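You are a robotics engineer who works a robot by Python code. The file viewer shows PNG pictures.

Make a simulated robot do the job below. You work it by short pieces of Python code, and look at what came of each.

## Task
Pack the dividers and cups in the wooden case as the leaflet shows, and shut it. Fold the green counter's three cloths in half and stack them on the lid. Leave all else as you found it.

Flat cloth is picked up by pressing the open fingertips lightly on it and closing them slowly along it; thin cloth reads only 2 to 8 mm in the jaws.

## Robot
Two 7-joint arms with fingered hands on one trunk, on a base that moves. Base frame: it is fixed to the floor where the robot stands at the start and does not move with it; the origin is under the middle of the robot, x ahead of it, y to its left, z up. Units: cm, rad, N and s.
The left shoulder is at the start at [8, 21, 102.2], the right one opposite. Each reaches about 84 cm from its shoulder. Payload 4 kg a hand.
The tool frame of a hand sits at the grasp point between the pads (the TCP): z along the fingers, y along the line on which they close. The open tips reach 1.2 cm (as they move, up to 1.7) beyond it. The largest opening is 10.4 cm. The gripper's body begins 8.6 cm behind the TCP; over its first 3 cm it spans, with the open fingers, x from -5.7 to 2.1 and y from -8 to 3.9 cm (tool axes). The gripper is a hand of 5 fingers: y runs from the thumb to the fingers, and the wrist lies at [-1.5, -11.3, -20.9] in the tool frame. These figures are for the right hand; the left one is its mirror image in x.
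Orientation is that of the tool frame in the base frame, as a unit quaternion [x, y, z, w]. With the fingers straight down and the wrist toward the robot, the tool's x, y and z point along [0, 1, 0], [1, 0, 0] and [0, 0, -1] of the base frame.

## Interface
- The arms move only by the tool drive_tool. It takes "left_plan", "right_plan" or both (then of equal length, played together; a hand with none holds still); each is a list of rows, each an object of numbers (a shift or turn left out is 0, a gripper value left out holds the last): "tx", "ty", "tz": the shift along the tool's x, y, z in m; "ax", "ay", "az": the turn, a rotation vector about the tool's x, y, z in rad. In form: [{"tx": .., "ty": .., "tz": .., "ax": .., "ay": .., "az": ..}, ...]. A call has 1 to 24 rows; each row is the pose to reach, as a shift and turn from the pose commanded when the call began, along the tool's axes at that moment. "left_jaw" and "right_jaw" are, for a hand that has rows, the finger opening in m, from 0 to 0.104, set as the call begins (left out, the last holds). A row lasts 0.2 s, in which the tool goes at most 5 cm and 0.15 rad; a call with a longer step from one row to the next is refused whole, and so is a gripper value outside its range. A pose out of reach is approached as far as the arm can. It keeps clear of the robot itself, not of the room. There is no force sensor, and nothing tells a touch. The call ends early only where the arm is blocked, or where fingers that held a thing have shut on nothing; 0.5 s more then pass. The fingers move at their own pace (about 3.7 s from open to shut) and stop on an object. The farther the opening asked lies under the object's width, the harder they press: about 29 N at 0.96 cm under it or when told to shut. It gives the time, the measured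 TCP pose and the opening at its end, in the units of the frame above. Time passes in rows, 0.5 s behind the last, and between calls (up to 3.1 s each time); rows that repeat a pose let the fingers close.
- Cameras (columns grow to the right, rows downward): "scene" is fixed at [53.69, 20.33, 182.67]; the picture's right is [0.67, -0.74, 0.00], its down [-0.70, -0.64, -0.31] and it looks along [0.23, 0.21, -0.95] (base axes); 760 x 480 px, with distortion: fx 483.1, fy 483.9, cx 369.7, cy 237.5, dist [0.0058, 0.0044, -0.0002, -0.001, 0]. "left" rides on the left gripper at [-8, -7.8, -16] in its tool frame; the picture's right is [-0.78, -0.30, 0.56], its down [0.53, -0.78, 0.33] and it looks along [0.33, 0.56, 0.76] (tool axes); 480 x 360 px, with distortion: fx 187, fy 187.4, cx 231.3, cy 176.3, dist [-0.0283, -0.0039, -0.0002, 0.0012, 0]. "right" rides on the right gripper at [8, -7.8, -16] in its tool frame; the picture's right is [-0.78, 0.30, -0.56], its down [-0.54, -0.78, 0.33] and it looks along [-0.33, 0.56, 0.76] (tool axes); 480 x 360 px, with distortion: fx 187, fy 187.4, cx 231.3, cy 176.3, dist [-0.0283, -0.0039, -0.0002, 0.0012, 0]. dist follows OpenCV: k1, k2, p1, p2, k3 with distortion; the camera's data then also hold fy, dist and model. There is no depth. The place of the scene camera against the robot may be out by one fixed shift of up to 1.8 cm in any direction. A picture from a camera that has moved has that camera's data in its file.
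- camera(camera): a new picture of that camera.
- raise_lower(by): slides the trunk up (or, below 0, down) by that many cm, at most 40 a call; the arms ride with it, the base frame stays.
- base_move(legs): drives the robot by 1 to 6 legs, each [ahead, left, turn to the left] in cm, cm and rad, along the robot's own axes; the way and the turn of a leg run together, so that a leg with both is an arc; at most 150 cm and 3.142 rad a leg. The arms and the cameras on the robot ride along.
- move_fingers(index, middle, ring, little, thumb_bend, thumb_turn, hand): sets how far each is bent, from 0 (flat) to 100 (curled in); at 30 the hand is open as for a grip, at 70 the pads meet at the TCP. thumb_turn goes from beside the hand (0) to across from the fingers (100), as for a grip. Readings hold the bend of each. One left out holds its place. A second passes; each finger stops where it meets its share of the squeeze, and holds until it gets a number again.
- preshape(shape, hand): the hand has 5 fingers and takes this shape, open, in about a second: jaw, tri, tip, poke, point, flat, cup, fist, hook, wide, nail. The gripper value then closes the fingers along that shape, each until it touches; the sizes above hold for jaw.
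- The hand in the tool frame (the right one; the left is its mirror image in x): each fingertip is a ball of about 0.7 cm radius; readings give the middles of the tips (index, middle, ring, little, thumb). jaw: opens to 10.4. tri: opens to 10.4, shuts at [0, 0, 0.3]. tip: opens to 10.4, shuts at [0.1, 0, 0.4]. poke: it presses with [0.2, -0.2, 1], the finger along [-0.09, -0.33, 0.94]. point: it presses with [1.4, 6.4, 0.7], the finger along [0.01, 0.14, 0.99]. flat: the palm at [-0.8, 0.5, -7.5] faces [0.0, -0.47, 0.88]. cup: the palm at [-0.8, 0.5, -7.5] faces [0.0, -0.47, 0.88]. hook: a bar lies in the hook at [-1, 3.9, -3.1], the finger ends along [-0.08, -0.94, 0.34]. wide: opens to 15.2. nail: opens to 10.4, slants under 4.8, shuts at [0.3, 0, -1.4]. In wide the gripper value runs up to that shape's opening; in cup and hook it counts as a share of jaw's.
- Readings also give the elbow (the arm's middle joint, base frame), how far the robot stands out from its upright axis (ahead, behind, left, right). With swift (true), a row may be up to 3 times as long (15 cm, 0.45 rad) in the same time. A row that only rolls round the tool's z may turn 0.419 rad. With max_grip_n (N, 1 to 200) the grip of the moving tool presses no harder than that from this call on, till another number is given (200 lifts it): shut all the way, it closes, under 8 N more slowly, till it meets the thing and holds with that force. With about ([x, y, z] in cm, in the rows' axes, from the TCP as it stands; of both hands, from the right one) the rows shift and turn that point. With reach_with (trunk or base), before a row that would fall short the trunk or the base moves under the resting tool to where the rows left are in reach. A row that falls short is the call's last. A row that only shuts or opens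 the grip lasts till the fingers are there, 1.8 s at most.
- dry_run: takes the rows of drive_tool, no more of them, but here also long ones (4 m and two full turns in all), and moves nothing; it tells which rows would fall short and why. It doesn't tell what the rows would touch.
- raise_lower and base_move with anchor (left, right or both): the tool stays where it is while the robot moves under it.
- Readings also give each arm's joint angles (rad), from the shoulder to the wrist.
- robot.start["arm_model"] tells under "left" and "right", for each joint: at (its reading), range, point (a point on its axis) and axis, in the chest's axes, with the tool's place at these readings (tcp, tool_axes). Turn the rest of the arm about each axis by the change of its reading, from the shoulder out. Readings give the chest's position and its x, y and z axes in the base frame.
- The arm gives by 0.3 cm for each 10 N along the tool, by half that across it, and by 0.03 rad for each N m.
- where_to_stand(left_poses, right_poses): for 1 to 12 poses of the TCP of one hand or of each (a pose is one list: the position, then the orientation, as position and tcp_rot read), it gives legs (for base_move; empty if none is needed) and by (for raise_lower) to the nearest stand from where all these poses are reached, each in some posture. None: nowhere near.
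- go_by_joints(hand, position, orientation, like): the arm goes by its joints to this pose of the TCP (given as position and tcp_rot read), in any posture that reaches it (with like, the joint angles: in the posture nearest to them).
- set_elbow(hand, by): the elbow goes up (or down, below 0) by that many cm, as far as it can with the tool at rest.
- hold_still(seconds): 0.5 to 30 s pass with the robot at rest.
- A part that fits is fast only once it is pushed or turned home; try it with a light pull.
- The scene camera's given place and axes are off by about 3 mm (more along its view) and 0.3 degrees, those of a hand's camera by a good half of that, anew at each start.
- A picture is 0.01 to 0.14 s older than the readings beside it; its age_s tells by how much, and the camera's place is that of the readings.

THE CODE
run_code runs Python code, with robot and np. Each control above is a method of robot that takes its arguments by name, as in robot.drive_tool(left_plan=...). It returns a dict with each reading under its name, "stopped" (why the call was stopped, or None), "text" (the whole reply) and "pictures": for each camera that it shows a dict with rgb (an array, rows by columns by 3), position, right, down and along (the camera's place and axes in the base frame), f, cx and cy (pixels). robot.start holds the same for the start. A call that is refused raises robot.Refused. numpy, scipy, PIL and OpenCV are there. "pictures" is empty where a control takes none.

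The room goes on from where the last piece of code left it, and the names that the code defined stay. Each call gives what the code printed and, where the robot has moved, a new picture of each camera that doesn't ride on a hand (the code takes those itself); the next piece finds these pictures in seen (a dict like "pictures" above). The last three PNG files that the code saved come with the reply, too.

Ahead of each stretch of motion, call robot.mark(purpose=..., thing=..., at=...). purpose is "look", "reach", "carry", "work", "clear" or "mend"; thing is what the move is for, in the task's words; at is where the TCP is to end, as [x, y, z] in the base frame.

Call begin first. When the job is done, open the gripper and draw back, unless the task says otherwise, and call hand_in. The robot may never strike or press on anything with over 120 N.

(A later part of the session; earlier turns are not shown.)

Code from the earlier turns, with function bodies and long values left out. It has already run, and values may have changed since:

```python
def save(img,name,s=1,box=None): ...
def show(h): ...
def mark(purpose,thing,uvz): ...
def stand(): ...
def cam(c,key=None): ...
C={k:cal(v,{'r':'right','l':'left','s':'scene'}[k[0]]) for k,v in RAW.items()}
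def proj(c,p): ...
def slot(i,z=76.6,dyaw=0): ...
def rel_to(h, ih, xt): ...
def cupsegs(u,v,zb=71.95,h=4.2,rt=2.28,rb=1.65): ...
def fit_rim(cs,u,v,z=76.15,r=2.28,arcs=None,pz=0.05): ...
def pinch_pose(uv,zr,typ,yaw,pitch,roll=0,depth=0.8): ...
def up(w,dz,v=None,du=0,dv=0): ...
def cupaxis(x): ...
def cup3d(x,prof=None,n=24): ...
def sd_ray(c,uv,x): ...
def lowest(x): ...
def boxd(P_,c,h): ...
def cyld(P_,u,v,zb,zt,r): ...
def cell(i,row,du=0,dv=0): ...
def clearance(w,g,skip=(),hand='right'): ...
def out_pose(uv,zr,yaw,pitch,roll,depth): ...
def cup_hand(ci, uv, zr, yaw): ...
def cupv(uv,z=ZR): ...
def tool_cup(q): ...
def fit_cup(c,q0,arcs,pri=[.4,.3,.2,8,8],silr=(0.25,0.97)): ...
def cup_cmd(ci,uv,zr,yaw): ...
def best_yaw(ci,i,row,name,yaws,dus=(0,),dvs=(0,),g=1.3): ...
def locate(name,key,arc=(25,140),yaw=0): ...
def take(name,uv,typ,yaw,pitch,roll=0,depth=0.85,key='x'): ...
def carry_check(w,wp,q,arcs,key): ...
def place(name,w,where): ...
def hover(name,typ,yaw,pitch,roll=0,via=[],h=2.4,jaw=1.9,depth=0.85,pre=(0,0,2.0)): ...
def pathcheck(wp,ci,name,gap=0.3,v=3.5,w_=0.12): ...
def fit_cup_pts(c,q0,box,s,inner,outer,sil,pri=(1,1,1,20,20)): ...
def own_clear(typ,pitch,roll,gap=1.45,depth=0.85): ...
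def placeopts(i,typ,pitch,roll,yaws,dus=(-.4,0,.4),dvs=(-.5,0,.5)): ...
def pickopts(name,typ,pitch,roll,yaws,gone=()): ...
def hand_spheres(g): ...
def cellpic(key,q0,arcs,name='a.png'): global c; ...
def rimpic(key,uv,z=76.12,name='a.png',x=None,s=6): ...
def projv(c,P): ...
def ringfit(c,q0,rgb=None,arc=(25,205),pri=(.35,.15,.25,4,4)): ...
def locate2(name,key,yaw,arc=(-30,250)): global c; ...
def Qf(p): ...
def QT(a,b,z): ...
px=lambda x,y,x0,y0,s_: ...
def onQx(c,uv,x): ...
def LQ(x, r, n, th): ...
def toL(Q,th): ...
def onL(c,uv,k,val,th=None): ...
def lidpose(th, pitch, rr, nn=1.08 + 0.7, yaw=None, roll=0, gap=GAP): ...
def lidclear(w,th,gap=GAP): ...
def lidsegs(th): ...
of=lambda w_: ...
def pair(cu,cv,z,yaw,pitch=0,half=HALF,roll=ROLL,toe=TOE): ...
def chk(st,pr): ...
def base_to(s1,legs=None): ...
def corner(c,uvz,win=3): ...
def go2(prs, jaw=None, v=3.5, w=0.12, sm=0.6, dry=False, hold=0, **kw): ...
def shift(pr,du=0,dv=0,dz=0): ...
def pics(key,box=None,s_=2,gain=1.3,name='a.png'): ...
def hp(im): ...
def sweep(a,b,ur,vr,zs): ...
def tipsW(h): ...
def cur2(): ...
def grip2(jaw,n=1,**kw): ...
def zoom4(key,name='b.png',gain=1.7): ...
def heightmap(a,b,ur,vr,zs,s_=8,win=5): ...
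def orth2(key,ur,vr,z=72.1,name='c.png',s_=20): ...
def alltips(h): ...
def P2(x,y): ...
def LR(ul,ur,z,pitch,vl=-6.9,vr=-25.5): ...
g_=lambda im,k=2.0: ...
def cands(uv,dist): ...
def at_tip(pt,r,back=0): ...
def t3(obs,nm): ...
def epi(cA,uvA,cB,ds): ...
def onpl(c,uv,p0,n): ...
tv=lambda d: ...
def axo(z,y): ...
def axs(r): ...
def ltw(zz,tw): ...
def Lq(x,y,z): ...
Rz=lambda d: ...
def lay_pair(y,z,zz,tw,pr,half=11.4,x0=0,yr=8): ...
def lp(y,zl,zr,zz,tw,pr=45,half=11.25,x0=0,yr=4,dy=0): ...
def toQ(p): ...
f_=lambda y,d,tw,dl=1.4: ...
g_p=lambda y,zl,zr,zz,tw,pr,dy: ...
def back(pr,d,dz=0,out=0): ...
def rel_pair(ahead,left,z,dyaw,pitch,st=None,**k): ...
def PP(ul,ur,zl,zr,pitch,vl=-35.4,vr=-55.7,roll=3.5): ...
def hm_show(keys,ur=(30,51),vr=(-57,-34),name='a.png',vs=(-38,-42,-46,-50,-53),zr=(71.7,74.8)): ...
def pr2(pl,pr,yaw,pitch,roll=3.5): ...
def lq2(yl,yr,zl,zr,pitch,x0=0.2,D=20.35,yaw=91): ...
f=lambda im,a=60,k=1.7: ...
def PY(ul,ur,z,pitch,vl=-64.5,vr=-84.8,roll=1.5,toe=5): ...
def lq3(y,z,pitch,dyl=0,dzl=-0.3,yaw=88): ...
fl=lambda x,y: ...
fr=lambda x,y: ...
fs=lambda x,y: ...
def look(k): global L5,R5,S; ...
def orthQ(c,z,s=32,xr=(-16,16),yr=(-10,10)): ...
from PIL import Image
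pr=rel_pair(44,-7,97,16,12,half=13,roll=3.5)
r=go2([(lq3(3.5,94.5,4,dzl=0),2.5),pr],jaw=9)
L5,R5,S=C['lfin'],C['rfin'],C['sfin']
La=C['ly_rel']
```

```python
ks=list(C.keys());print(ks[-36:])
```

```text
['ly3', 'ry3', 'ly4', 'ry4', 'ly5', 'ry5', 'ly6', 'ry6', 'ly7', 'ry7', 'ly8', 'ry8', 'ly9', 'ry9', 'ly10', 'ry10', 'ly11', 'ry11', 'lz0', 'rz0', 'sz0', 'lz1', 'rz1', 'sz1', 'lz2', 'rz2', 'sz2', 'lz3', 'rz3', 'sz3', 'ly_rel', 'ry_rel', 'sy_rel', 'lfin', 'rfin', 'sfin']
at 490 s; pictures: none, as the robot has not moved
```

```python
ims=[g_(C[k]['rgb'],1.3)[140:360,220:480] for k in ('lz0','lz1','lz2','lz3')]
save(np.vstack([np.hstack(ims[:2]),np.hstack(ims[2:])]),'a.png',3)
ims=[g_(C[k]['rgb'],1.3)[100:360,0:260] for k in ('rz0','rz1','rz2','rz3')]
save(np.vstack([np.hstack(ims[:2]),np.hstack(ims[2:])]),'b.png',3)
ims=[g_(C[k]['rgb'],1.5)[190:370,230:410] for k in ('sz0','sz1','sz2','sz3')]
save(np.vstack([np.hstack(ims[:2]),np.hstack(ims[2:])]),'c.png',4)
```

```text
at 490 s; pictures: a.png, b.png, c.png
```

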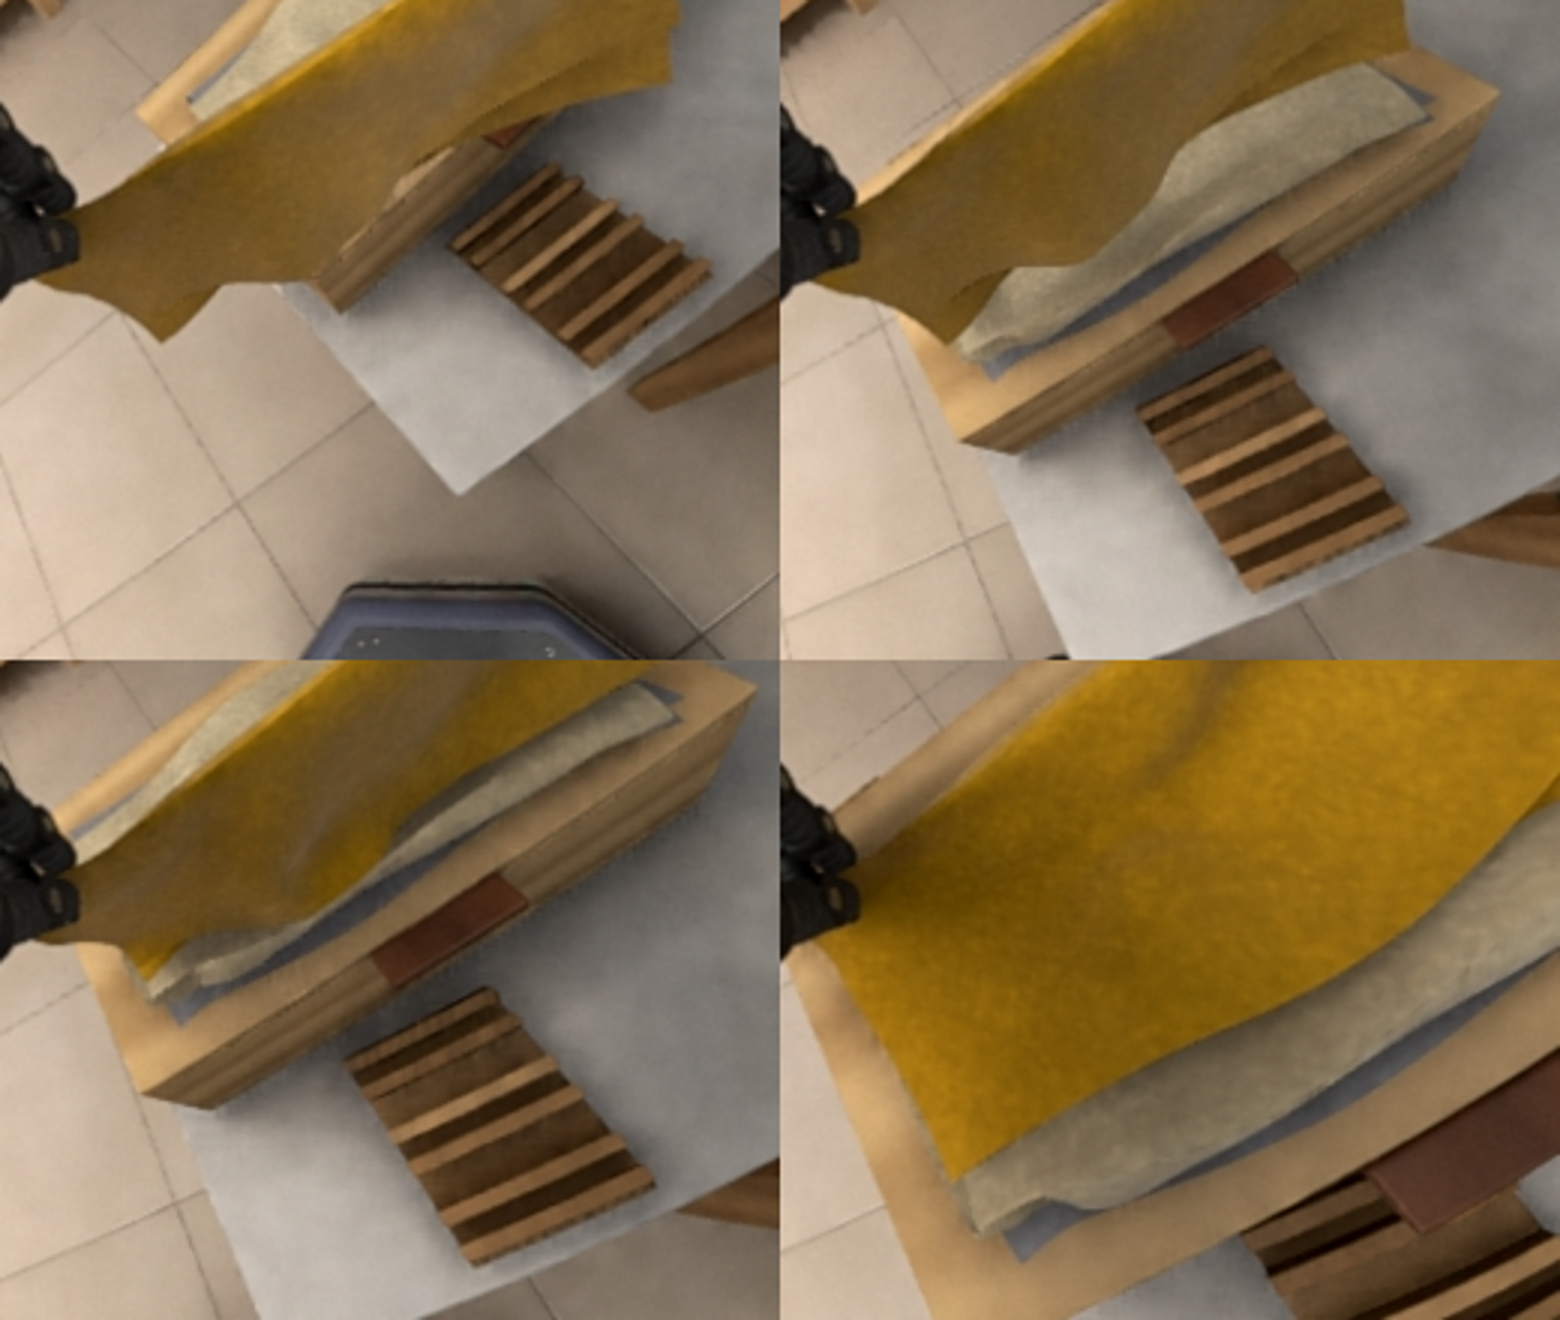

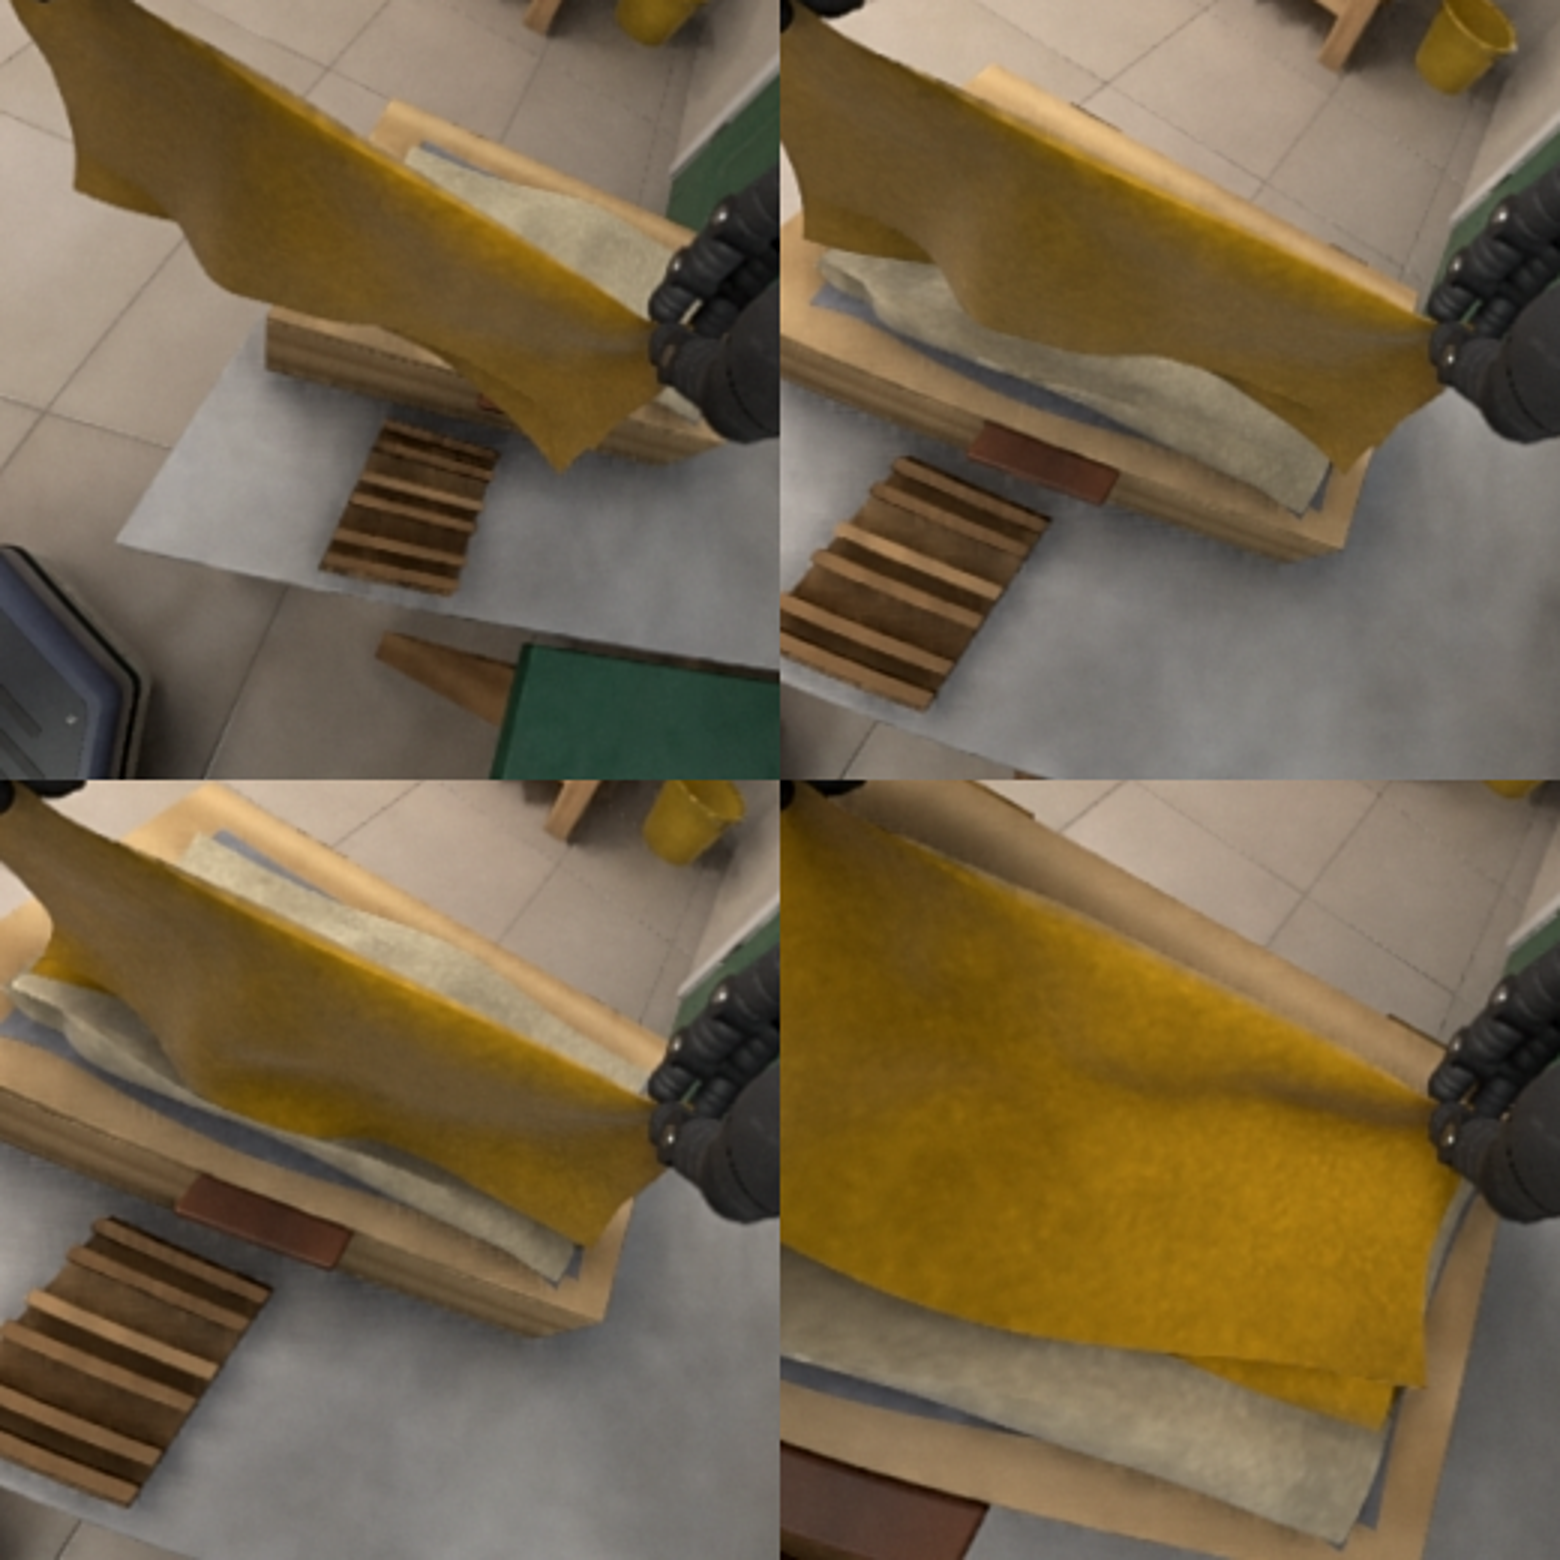

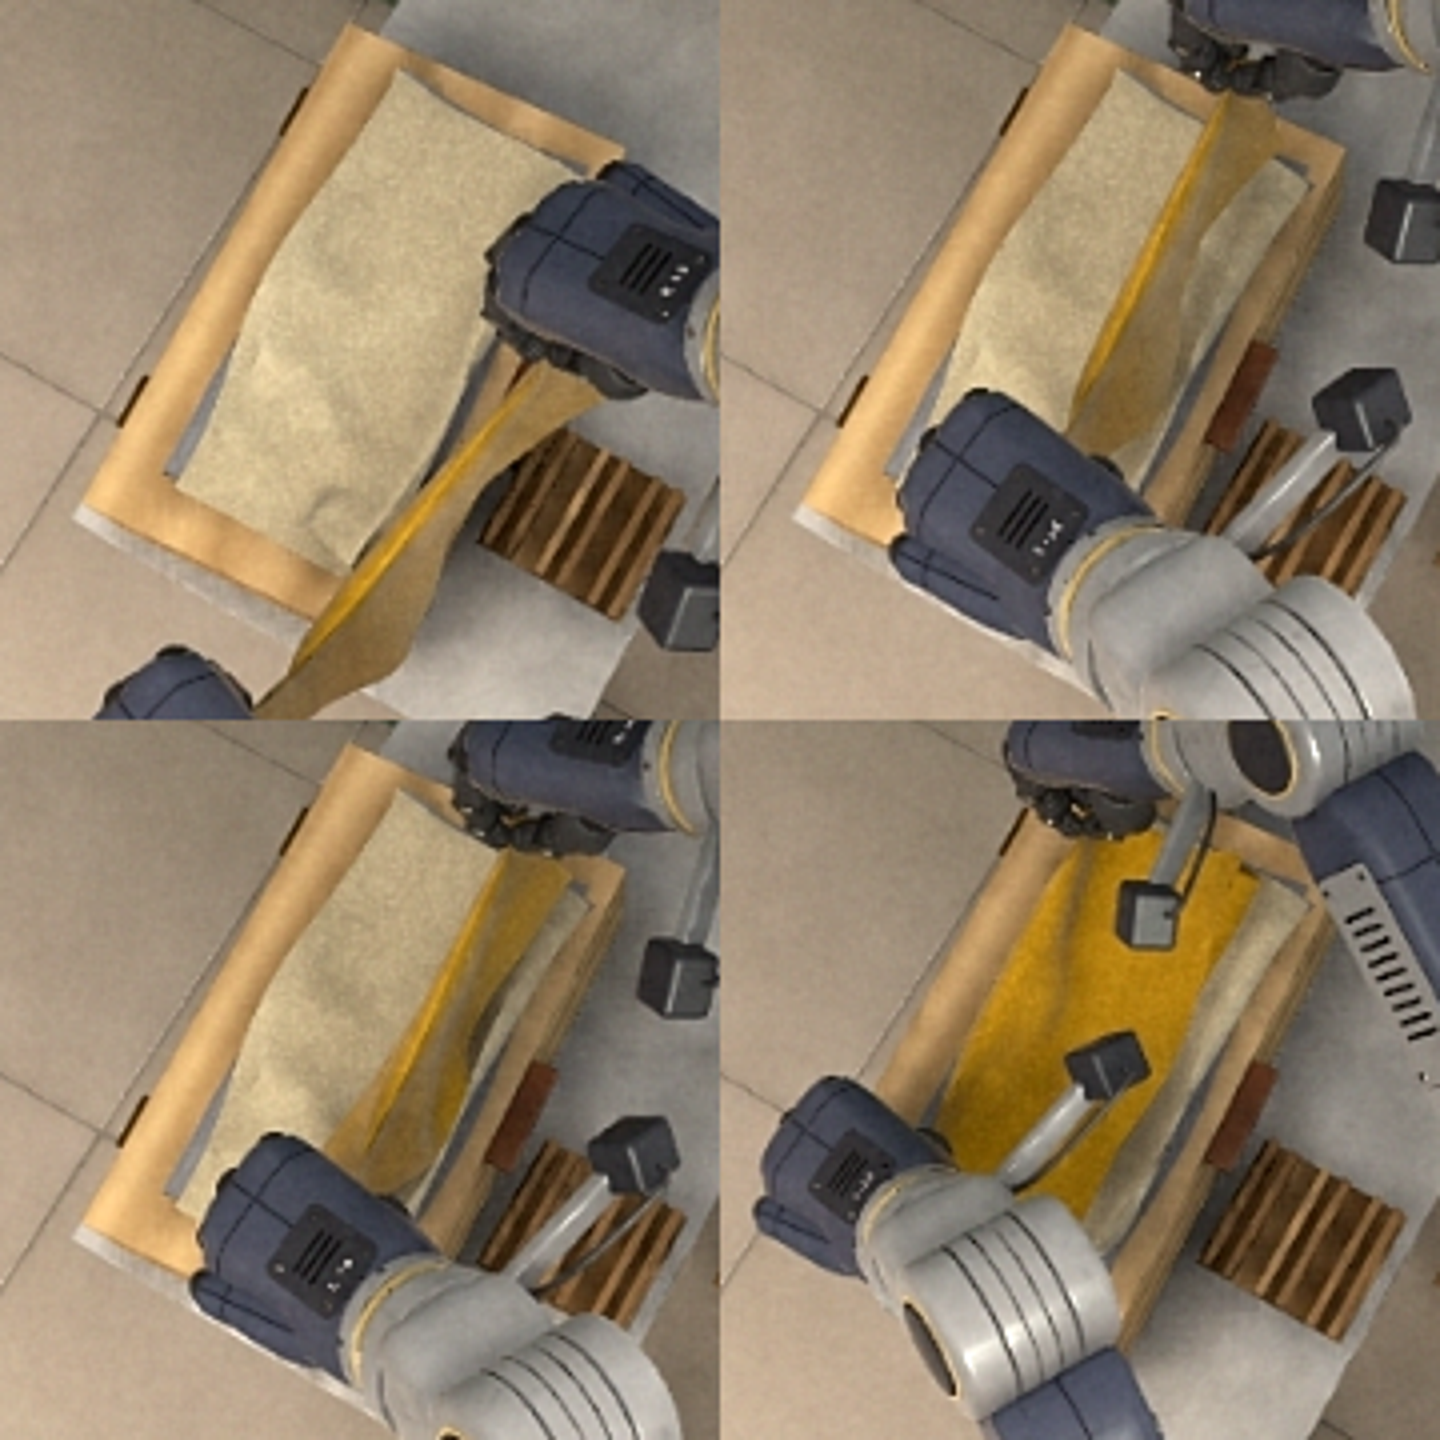

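Request:
hand_in()

```text
Handed in.
```

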